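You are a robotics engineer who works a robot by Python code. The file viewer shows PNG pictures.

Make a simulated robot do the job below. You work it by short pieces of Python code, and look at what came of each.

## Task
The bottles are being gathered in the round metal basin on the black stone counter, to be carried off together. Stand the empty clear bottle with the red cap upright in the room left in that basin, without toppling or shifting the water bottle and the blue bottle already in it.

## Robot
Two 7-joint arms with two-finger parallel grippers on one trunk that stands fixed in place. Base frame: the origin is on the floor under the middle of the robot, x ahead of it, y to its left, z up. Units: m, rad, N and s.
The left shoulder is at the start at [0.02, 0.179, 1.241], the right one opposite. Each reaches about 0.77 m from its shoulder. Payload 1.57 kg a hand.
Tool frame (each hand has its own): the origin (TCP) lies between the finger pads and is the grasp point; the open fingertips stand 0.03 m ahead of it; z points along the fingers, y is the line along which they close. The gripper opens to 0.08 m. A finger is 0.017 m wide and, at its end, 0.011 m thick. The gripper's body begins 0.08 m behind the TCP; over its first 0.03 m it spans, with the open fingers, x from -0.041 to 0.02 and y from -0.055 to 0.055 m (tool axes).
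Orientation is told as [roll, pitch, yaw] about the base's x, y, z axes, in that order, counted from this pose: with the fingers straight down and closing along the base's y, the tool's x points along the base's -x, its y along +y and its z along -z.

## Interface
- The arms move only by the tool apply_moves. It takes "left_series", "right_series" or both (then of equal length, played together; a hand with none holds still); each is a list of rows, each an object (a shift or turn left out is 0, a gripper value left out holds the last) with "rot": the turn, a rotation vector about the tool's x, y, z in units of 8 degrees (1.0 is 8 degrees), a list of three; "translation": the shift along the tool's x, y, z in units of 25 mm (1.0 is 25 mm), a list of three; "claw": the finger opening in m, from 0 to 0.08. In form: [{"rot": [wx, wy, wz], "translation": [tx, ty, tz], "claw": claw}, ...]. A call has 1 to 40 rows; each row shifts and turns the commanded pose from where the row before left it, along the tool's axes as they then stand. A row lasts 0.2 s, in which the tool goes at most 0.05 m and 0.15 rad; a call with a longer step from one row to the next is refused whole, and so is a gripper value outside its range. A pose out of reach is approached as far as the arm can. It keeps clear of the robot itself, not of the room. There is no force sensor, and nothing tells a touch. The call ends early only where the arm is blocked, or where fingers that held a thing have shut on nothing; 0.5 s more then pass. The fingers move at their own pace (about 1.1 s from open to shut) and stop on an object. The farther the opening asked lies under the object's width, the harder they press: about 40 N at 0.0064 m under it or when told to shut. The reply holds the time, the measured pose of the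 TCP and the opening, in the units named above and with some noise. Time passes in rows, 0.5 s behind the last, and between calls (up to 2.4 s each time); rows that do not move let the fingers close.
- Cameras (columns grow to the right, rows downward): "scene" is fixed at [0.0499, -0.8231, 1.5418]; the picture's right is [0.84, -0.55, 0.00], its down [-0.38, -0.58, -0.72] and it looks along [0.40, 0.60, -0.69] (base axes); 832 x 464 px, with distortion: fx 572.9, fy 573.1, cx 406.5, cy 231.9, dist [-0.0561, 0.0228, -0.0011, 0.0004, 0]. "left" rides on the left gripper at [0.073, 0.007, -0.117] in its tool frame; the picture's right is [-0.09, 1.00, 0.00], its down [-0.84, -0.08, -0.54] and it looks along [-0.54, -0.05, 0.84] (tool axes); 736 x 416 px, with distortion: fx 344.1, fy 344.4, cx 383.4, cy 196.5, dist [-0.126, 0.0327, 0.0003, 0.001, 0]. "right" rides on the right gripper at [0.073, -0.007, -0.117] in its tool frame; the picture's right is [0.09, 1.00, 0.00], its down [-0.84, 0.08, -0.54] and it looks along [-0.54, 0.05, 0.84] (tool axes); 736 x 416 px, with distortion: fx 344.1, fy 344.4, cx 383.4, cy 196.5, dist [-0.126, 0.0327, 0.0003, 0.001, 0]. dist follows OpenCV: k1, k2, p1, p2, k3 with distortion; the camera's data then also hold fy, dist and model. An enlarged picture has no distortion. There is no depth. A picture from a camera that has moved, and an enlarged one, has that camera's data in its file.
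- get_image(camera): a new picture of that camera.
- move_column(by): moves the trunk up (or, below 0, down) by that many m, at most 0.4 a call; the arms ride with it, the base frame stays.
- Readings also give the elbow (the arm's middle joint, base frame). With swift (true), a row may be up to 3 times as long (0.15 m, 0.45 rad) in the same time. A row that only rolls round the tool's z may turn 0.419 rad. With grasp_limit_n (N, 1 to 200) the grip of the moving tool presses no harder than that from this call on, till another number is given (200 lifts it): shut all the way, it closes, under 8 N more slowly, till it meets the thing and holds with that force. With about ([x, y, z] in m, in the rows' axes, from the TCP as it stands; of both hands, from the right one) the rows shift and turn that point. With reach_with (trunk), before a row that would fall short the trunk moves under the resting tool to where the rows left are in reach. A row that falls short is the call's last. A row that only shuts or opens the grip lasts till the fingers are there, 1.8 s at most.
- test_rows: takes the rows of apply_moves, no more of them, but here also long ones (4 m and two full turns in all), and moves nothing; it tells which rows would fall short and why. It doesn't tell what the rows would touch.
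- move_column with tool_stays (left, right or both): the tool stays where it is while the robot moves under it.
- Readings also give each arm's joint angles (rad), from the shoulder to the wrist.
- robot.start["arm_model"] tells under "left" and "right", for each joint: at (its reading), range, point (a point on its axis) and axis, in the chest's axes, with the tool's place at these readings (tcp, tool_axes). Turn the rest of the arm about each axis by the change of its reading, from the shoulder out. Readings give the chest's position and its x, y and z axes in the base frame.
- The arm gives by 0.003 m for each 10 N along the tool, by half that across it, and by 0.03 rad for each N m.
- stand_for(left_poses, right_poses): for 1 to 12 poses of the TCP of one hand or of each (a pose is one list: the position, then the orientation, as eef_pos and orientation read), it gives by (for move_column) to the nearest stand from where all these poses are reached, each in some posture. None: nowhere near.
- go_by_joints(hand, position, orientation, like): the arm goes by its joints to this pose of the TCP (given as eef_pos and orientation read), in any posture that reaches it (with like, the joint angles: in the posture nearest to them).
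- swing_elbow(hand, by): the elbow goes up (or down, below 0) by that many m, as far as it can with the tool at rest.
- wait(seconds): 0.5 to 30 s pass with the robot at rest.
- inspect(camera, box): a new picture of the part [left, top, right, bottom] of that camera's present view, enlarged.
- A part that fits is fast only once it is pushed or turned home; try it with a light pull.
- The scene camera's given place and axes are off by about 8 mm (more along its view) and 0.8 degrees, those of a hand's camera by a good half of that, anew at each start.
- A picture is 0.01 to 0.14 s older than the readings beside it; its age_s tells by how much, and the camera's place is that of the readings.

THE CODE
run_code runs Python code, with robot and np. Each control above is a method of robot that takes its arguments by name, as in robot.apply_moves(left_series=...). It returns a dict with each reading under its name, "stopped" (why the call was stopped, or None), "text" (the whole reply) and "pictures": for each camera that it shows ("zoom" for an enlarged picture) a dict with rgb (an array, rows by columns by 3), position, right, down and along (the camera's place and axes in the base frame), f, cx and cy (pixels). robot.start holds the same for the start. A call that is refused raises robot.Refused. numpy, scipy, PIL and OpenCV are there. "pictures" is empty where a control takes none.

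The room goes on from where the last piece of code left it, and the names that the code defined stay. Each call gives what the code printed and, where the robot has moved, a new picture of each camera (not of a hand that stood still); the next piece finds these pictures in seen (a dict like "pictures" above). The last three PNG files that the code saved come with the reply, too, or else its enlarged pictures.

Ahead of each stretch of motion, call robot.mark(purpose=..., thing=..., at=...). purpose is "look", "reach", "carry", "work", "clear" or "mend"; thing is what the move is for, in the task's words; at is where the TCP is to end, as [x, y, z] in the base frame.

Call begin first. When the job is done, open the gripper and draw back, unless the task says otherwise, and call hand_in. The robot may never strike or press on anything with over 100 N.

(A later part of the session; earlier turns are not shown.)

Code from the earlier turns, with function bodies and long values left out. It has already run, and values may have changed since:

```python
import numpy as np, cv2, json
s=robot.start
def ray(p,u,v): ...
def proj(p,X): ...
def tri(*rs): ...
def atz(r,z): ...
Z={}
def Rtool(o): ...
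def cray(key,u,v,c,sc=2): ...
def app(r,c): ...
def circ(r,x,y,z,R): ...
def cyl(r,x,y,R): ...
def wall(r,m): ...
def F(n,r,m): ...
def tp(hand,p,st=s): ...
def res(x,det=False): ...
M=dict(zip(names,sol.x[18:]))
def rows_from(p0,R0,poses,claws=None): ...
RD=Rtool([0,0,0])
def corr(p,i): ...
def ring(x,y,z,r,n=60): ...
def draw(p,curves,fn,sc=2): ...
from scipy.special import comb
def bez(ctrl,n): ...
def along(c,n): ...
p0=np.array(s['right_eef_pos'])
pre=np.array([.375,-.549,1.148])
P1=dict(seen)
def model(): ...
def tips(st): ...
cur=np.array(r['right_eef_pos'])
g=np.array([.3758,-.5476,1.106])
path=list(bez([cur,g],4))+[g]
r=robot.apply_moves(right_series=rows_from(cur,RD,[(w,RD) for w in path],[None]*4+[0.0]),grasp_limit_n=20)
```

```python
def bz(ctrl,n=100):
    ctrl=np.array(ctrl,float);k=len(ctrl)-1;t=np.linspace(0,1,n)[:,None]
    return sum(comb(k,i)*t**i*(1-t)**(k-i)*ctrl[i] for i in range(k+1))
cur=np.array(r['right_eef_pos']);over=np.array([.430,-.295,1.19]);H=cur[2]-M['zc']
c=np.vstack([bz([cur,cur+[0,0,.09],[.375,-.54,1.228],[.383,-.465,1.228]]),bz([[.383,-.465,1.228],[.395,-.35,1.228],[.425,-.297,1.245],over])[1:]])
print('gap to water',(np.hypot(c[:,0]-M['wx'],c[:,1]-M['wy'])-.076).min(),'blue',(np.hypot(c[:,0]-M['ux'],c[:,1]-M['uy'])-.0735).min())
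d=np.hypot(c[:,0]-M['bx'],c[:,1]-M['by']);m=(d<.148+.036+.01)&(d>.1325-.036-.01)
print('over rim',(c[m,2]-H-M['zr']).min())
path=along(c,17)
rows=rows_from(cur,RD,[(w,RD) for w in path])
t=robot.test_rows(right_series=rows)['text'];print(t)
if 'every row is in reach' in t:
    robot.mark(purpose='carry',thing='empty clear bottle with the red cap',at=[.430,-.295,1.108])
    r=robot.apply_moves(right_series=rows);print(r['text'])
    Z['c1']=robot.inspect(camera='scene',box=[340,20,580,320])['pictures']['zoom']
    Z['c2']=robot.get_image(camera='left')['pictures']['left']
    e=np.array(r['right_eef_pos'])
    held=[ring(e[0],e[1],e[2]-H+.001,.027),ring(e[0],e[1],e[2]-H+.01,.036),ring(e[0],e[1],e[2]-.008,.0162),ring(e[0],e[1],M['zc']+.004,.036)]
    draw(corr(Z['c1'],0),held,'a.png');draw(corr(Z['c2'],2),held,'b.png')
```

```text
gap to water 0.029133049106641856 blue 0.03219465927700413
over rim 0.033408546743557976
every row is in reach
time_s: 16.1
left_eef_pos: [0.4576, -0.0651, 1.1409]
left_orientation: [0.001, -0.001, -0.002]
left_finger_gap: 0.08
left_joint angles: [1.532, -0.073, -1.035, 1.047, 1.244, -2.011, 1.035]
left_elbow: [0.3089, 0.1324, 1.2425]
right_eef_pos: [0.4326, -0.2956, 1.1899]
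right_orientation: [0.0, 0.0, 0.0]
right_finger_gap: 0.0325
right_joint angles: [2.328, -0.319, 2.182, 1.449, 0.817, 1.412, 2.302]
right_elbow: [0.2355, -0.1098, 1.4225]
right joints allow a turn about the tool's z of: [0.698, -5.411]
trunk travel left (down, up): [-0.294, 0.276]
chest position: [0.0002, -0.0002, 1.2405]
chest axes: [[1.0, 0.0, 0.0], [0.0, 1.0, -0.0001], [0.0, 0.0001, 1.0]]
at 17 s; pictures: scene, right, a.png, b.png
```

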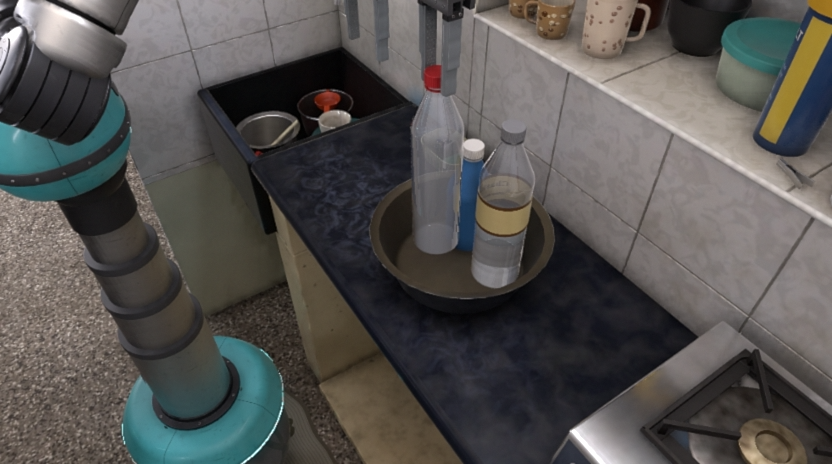

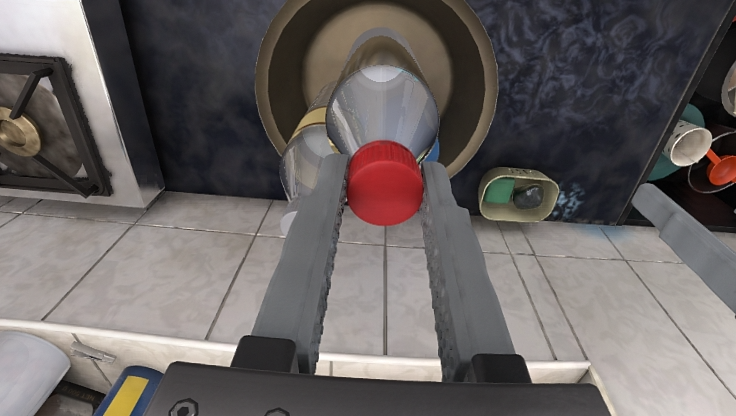

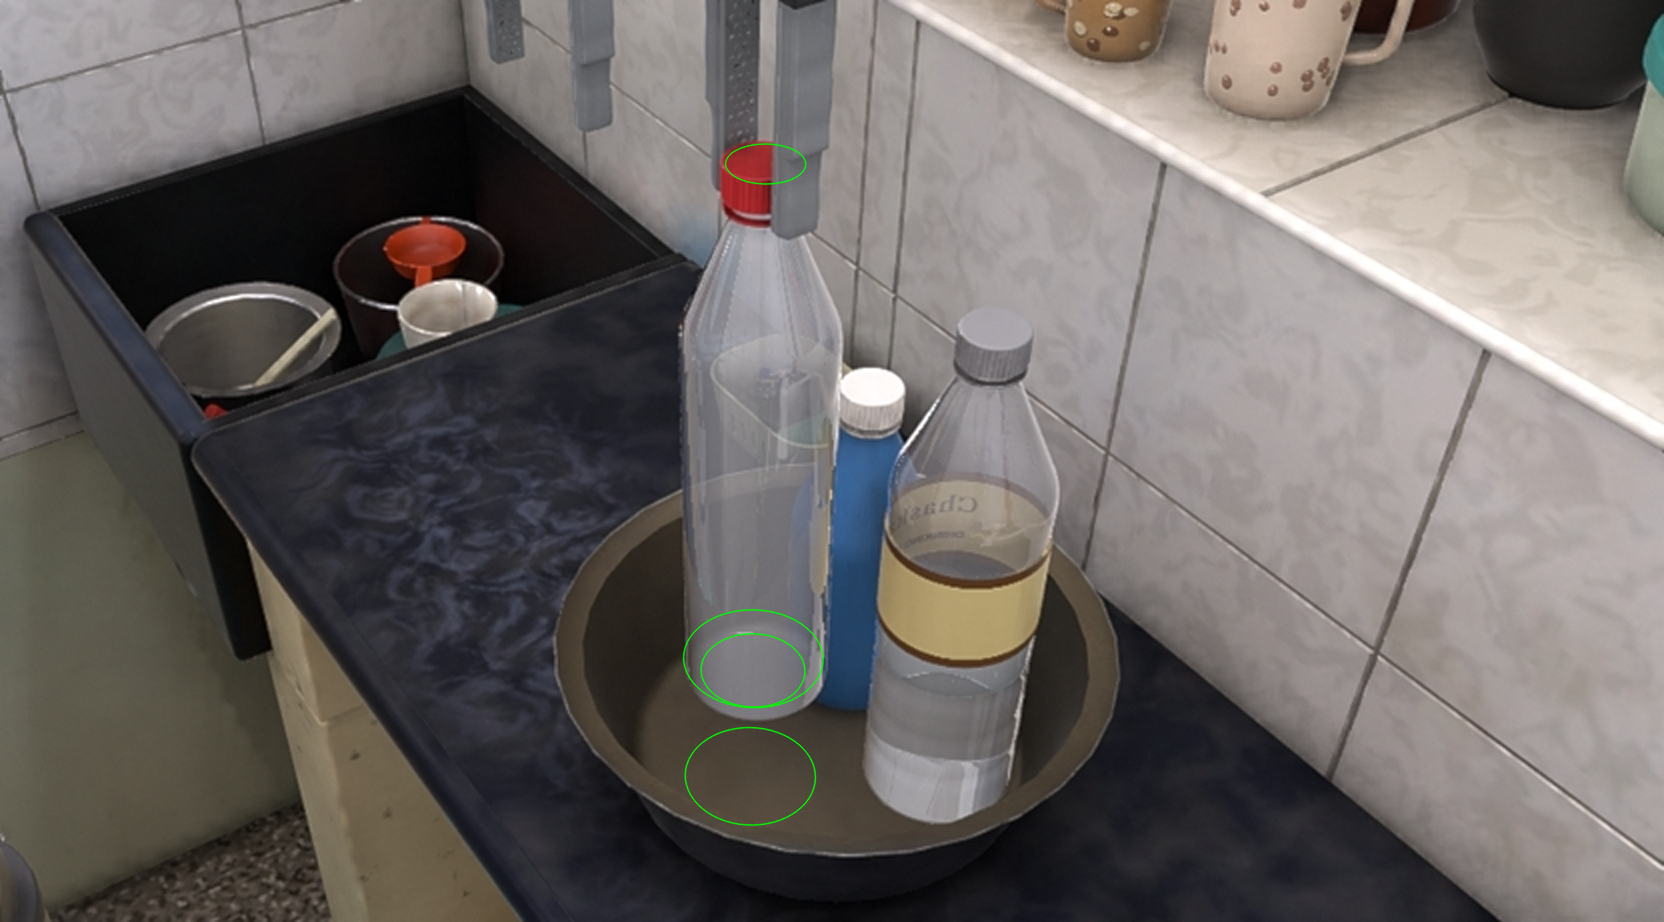

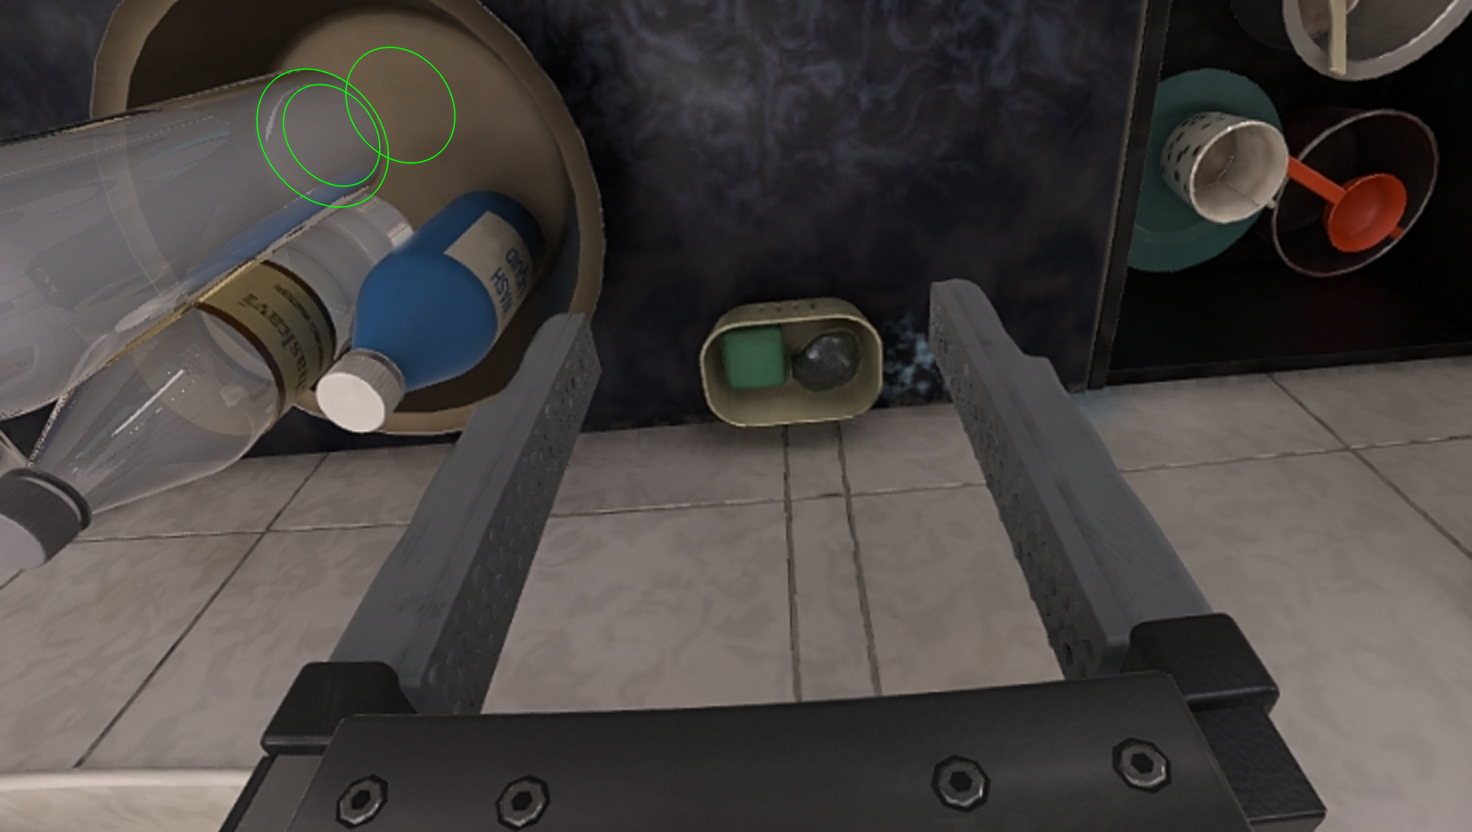

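```python
cur=np.array(r['right_eef_pos']);dst=np.array([.4315,-.2945,1.1075])
path=bez([cur,dst],7)
r=robot.apply_moves(right_series=rows_from(cur,RD,[(w,RD) for w in path]));print(r['text'])
Z['d1']=robot.inspect(camera='scene',box=[385,220,525,310])['pictures']['zoom']
Z['d2']=robot.inspect(camera='left',box=[110,0,300,130])['pictures']['zoom']
Z['d3']=robot.inspect(camera='right',box=[280,0,490,240])['pictures']['zoom']
```

```text
time_s: 21.1
left_eef_pos: [0.4574, -0.0651, 1.141]
left_orientation: [0.001, -0.001, -0.002]
left_finger_gap: 0.08
left_joint angles: [1.532, -0.073, -1.035, 1.047, 1.244, -2.011, 1.035]
left_elbow: [0.3089, 0.1324, 1.2425]
right_eef_pos: [0.4295, -0.2959, 1.1085]
right_orientation: [0.0, 0.0, 0.002]
right_finger_gap: 0.0325
right_joint angles: [2.227, -0.33, 2.257, 1.59, 0.913, 1.204, 2.227]
right_elbow: [0.2524, -0.1056, 1.3985]
right joints allow a turn about the tool's z of: [0.698, -5.411]
trunk travel left (down, up): [-0.294, 0.276]
chest position: [0.0, -0.0002, 1.2405]
chest axes: [[1.0, 0.0, 0.0002], [0.0, 1.0, -0.0001], [-0.0002, 0.0001, 1.0]]
at 23 s; pictures: scene, right, 024_zoom.png, 025_zoom.png, 026_zoom.png
```

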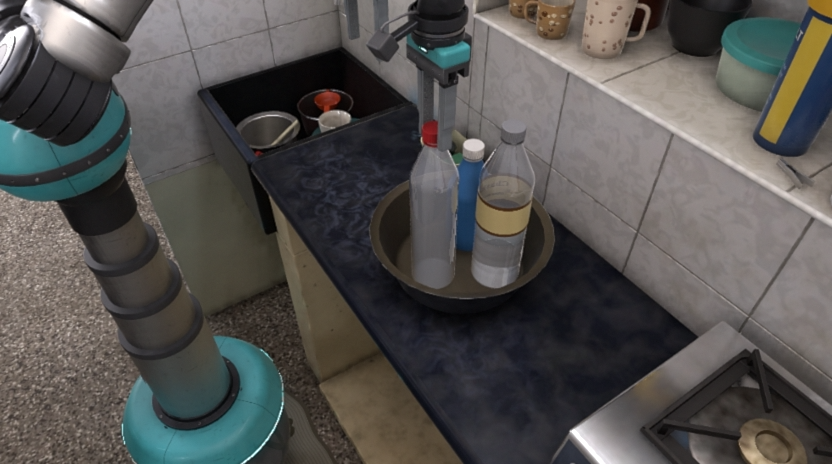

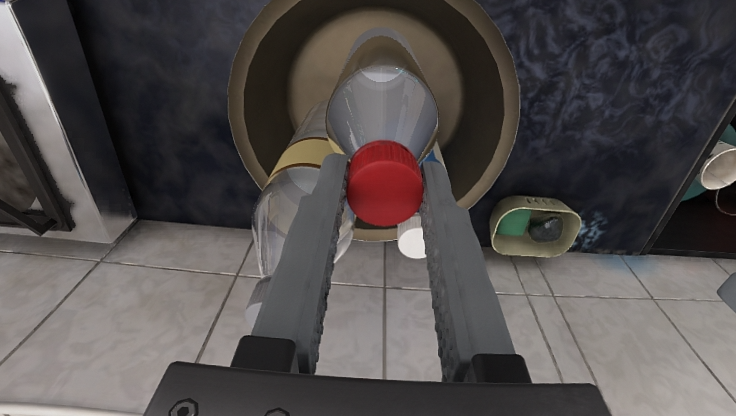

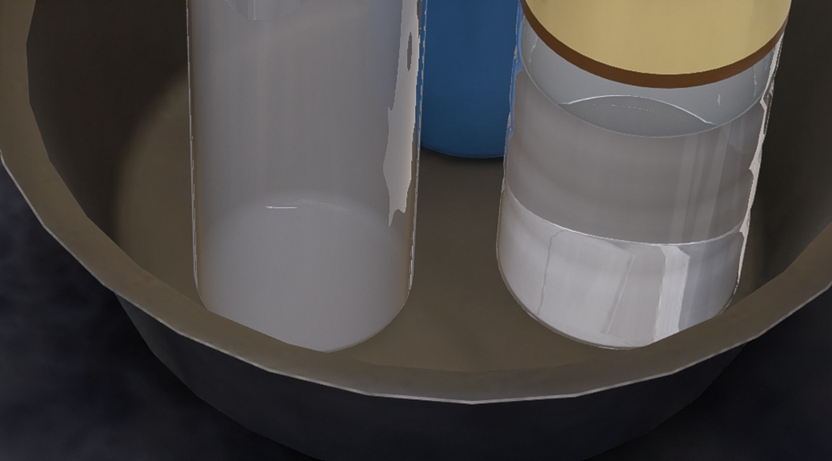

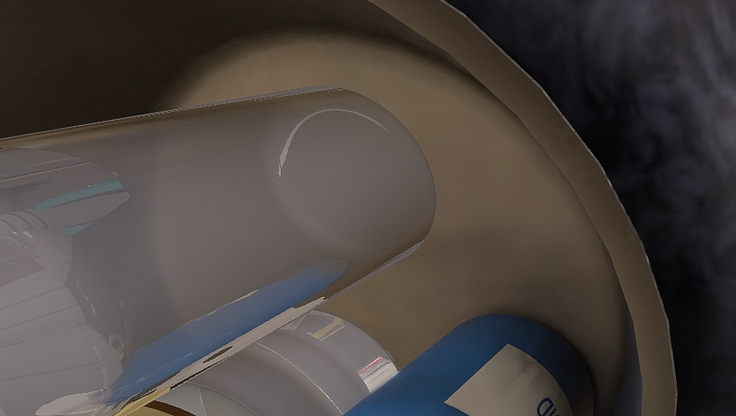

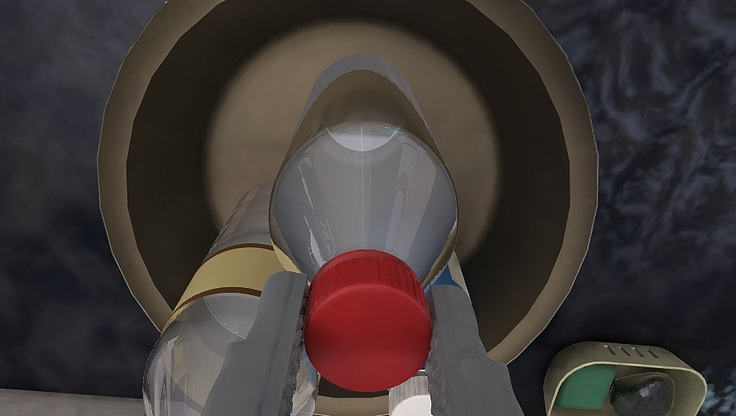

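```python
r=robot.apply_moves(right_series=[{'translation':[0,0,.0025/.025]}]);print(r['right_eef_pos'],r['right_orientation'],r['right_finger_gap'],r['stopped'])
Z['e1']=robot.inspect(camera='scene',box=[385,220,525,310])['pictures']['zoom']
Z['e2']=robot.inspect(camera='left',box=[110,0,300,130])['pictures']['zoom']
Z['e3']=robot.inspect(camera='right',box=[280,0,490,240])['pictures']['zoom']
```

```text
[0.4294, -0.2964, 1.1085] [0.002, 0.0, 0.0] 0.0323 None
at 27 s; pictures: scene, 029_zoom.png, 030_zoom.png, 031_zoom.png
```

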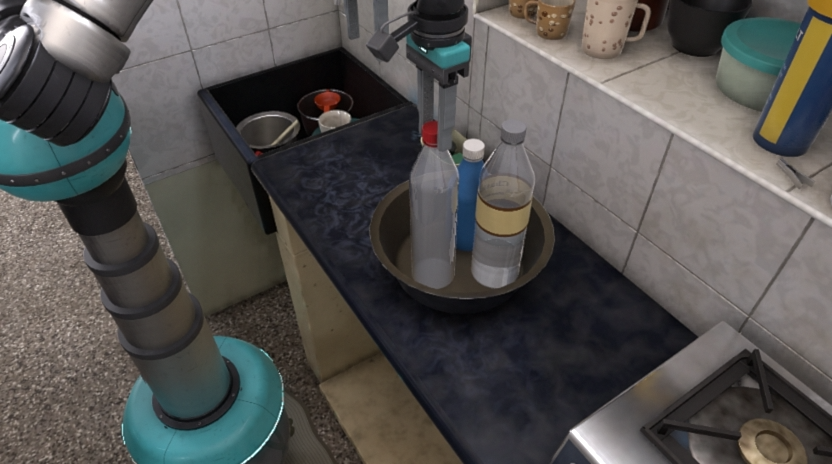

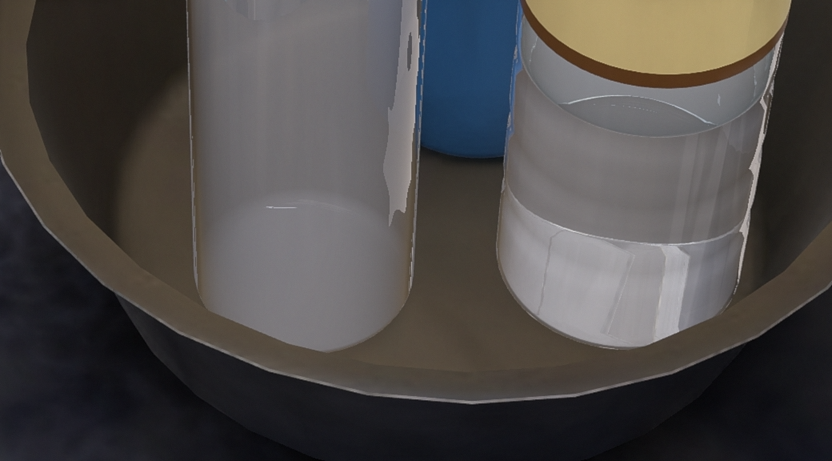

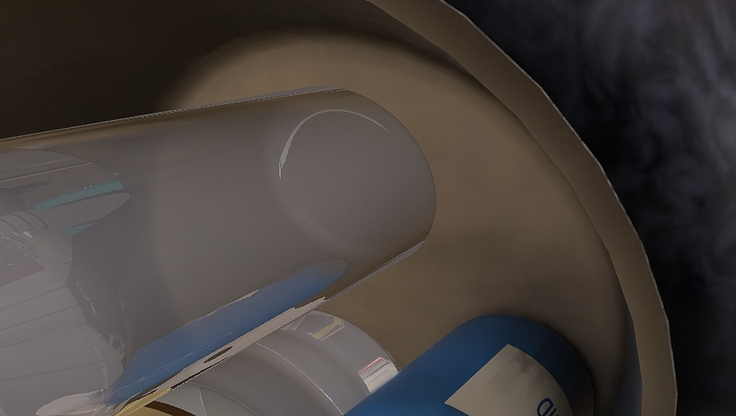

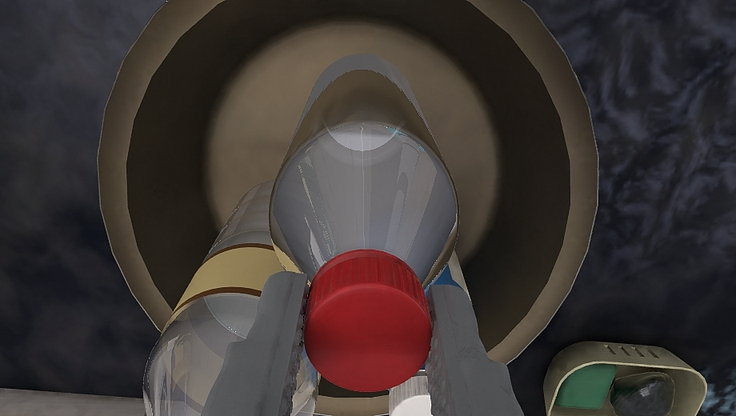

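```python
cur=np.array(r['right_eef_pos']);end=np.array([.33,-.40,1.19])
path=[cur]+list(bez([cur,cur+[0,0,.085],cur+[0,0,.09],end],10))
rows=rows_from(cur,RD,[(w,RD) for w in path],[.08]+[None]*10)
t=robot.test_rows(right_series=rows)['text'];print(t)
if 'every row is in reach' in t:
    robot.mark(purpose='clear',thing='empty clear bottle with the red cap',at=end.tolist())
    r=robot.apply_moves(right_series=rows);print(r['text'])
    Z['f1']=robot.inspect(camera='scene',box=[350,100,580,330])['pictures']['zoom']
    Z['f2']=robot.get_image(camera='left')['pictures']['left']
    fin=model()[2:6]+[ring(.4305,-.296,1.101,.0162)]
    draw(corr(Z['f1'],0),fin,'a.png');draw(corr(Z['f2'],2),fin,'b.png')
```

```text
every row is in reach
time_s: 33.0
left_eef_pos: [0.4575, -0.0653, 1.1409]
left_orientation: [0.001, -0.001, -0.002]
left_finger_gap: 0.08
left_joint angles: [1.531, -0.073, -1.035, 1.049, 1.244, -2.009, 1.037]
left_elbow: [0.3089, 0.1332, 1.2424]
right_eef_pos: [0.3294, -0.3989, 1.189]
right_orientation: [0.005, -0.001, 0.001]
right_finger_gap: 0.0799
right_joint angles: [2.459, -0.143, 2.061, 1.709, 0.695, 1.265, 1.951]
right_elbow: [0.214, -0.1636, 1.458]
right joints allow a turn about the tool's z of: [1.222, -5.411]
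trunk travel left (down, up): [-0.294, 0.276]
chest position: [0.0002, 0.0005, 1.2421]
chest axes: [[1.0, 0.0, 0.0], [0.0, 1.0, 0.0], [0.0, 0.0, 1.0]]
at 33 s; pictures: scene, right, a.png, b.png
```

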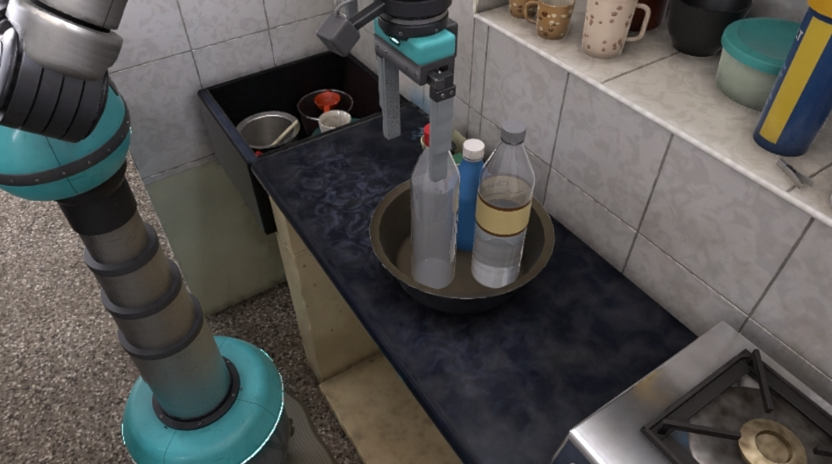

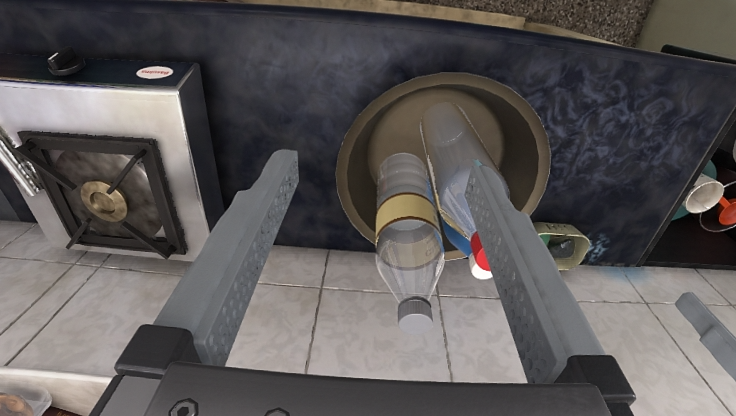

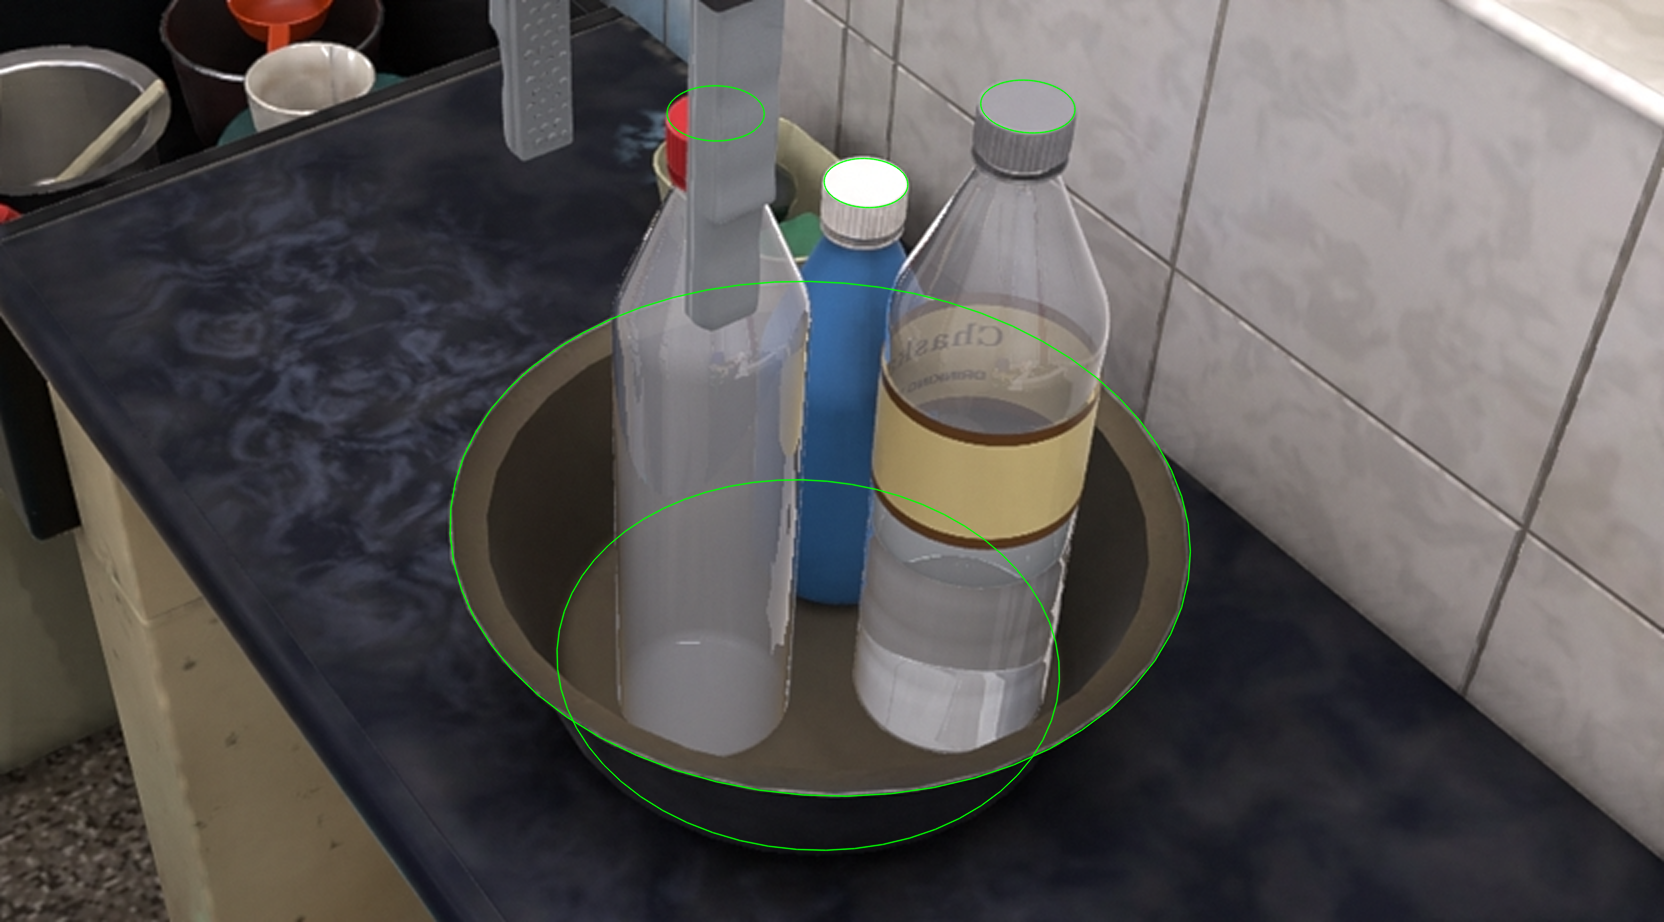

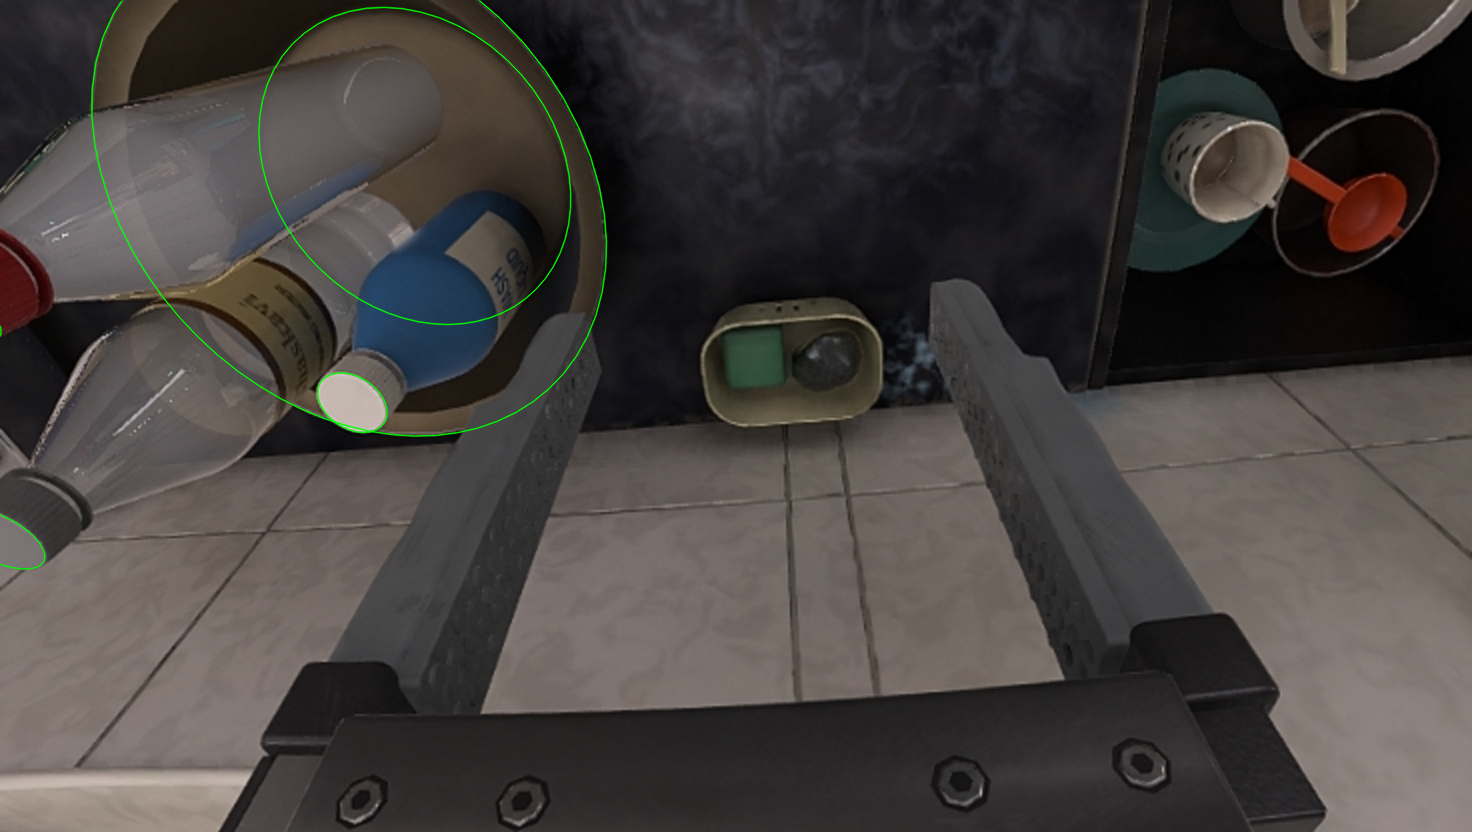

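```python
Z['f3']=robot.inspect(camera='scene',box=[350,100,580,330])['pictures']['zoom']
def redc(p):
    a=p['rgb'].astype(int)[30:110,320:400];m=(a[...,0]>100)&(a[...,0]>2.2*a[...,1]);v,u=np.nonzero(m);return round(u.mean(),2),round(v.mean(),2),m.sum()
print(redc(Z['f1']),redc(Z['f3']))
Z['f4']=robot.inspect(camera='right',box=[320,60,570,340])['pictures']['zoom']
```

```text
(np.float64(18.42), np.float64(39.48), np.int64(372)) (np.float64(18.47), np.float64(39.67), np.int64(372))
at 33 s; pictures: 038_zoom.png, 039_zoom.png
```

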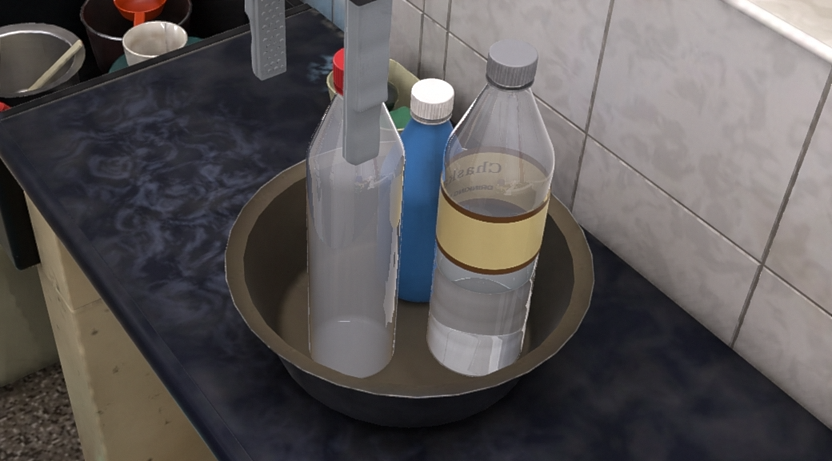

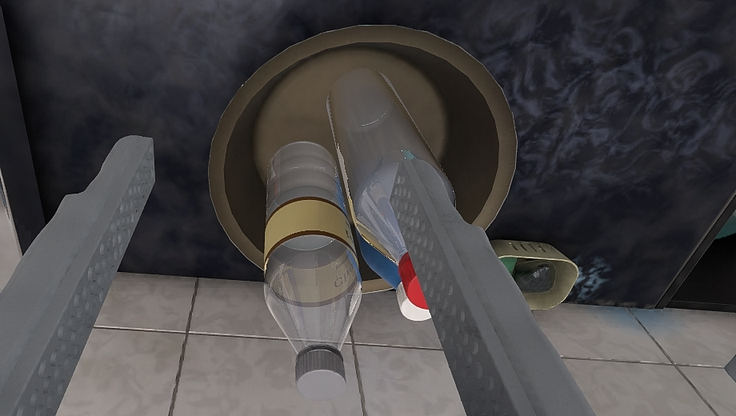

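Request:
hand_in()

```text
Handed in.
```

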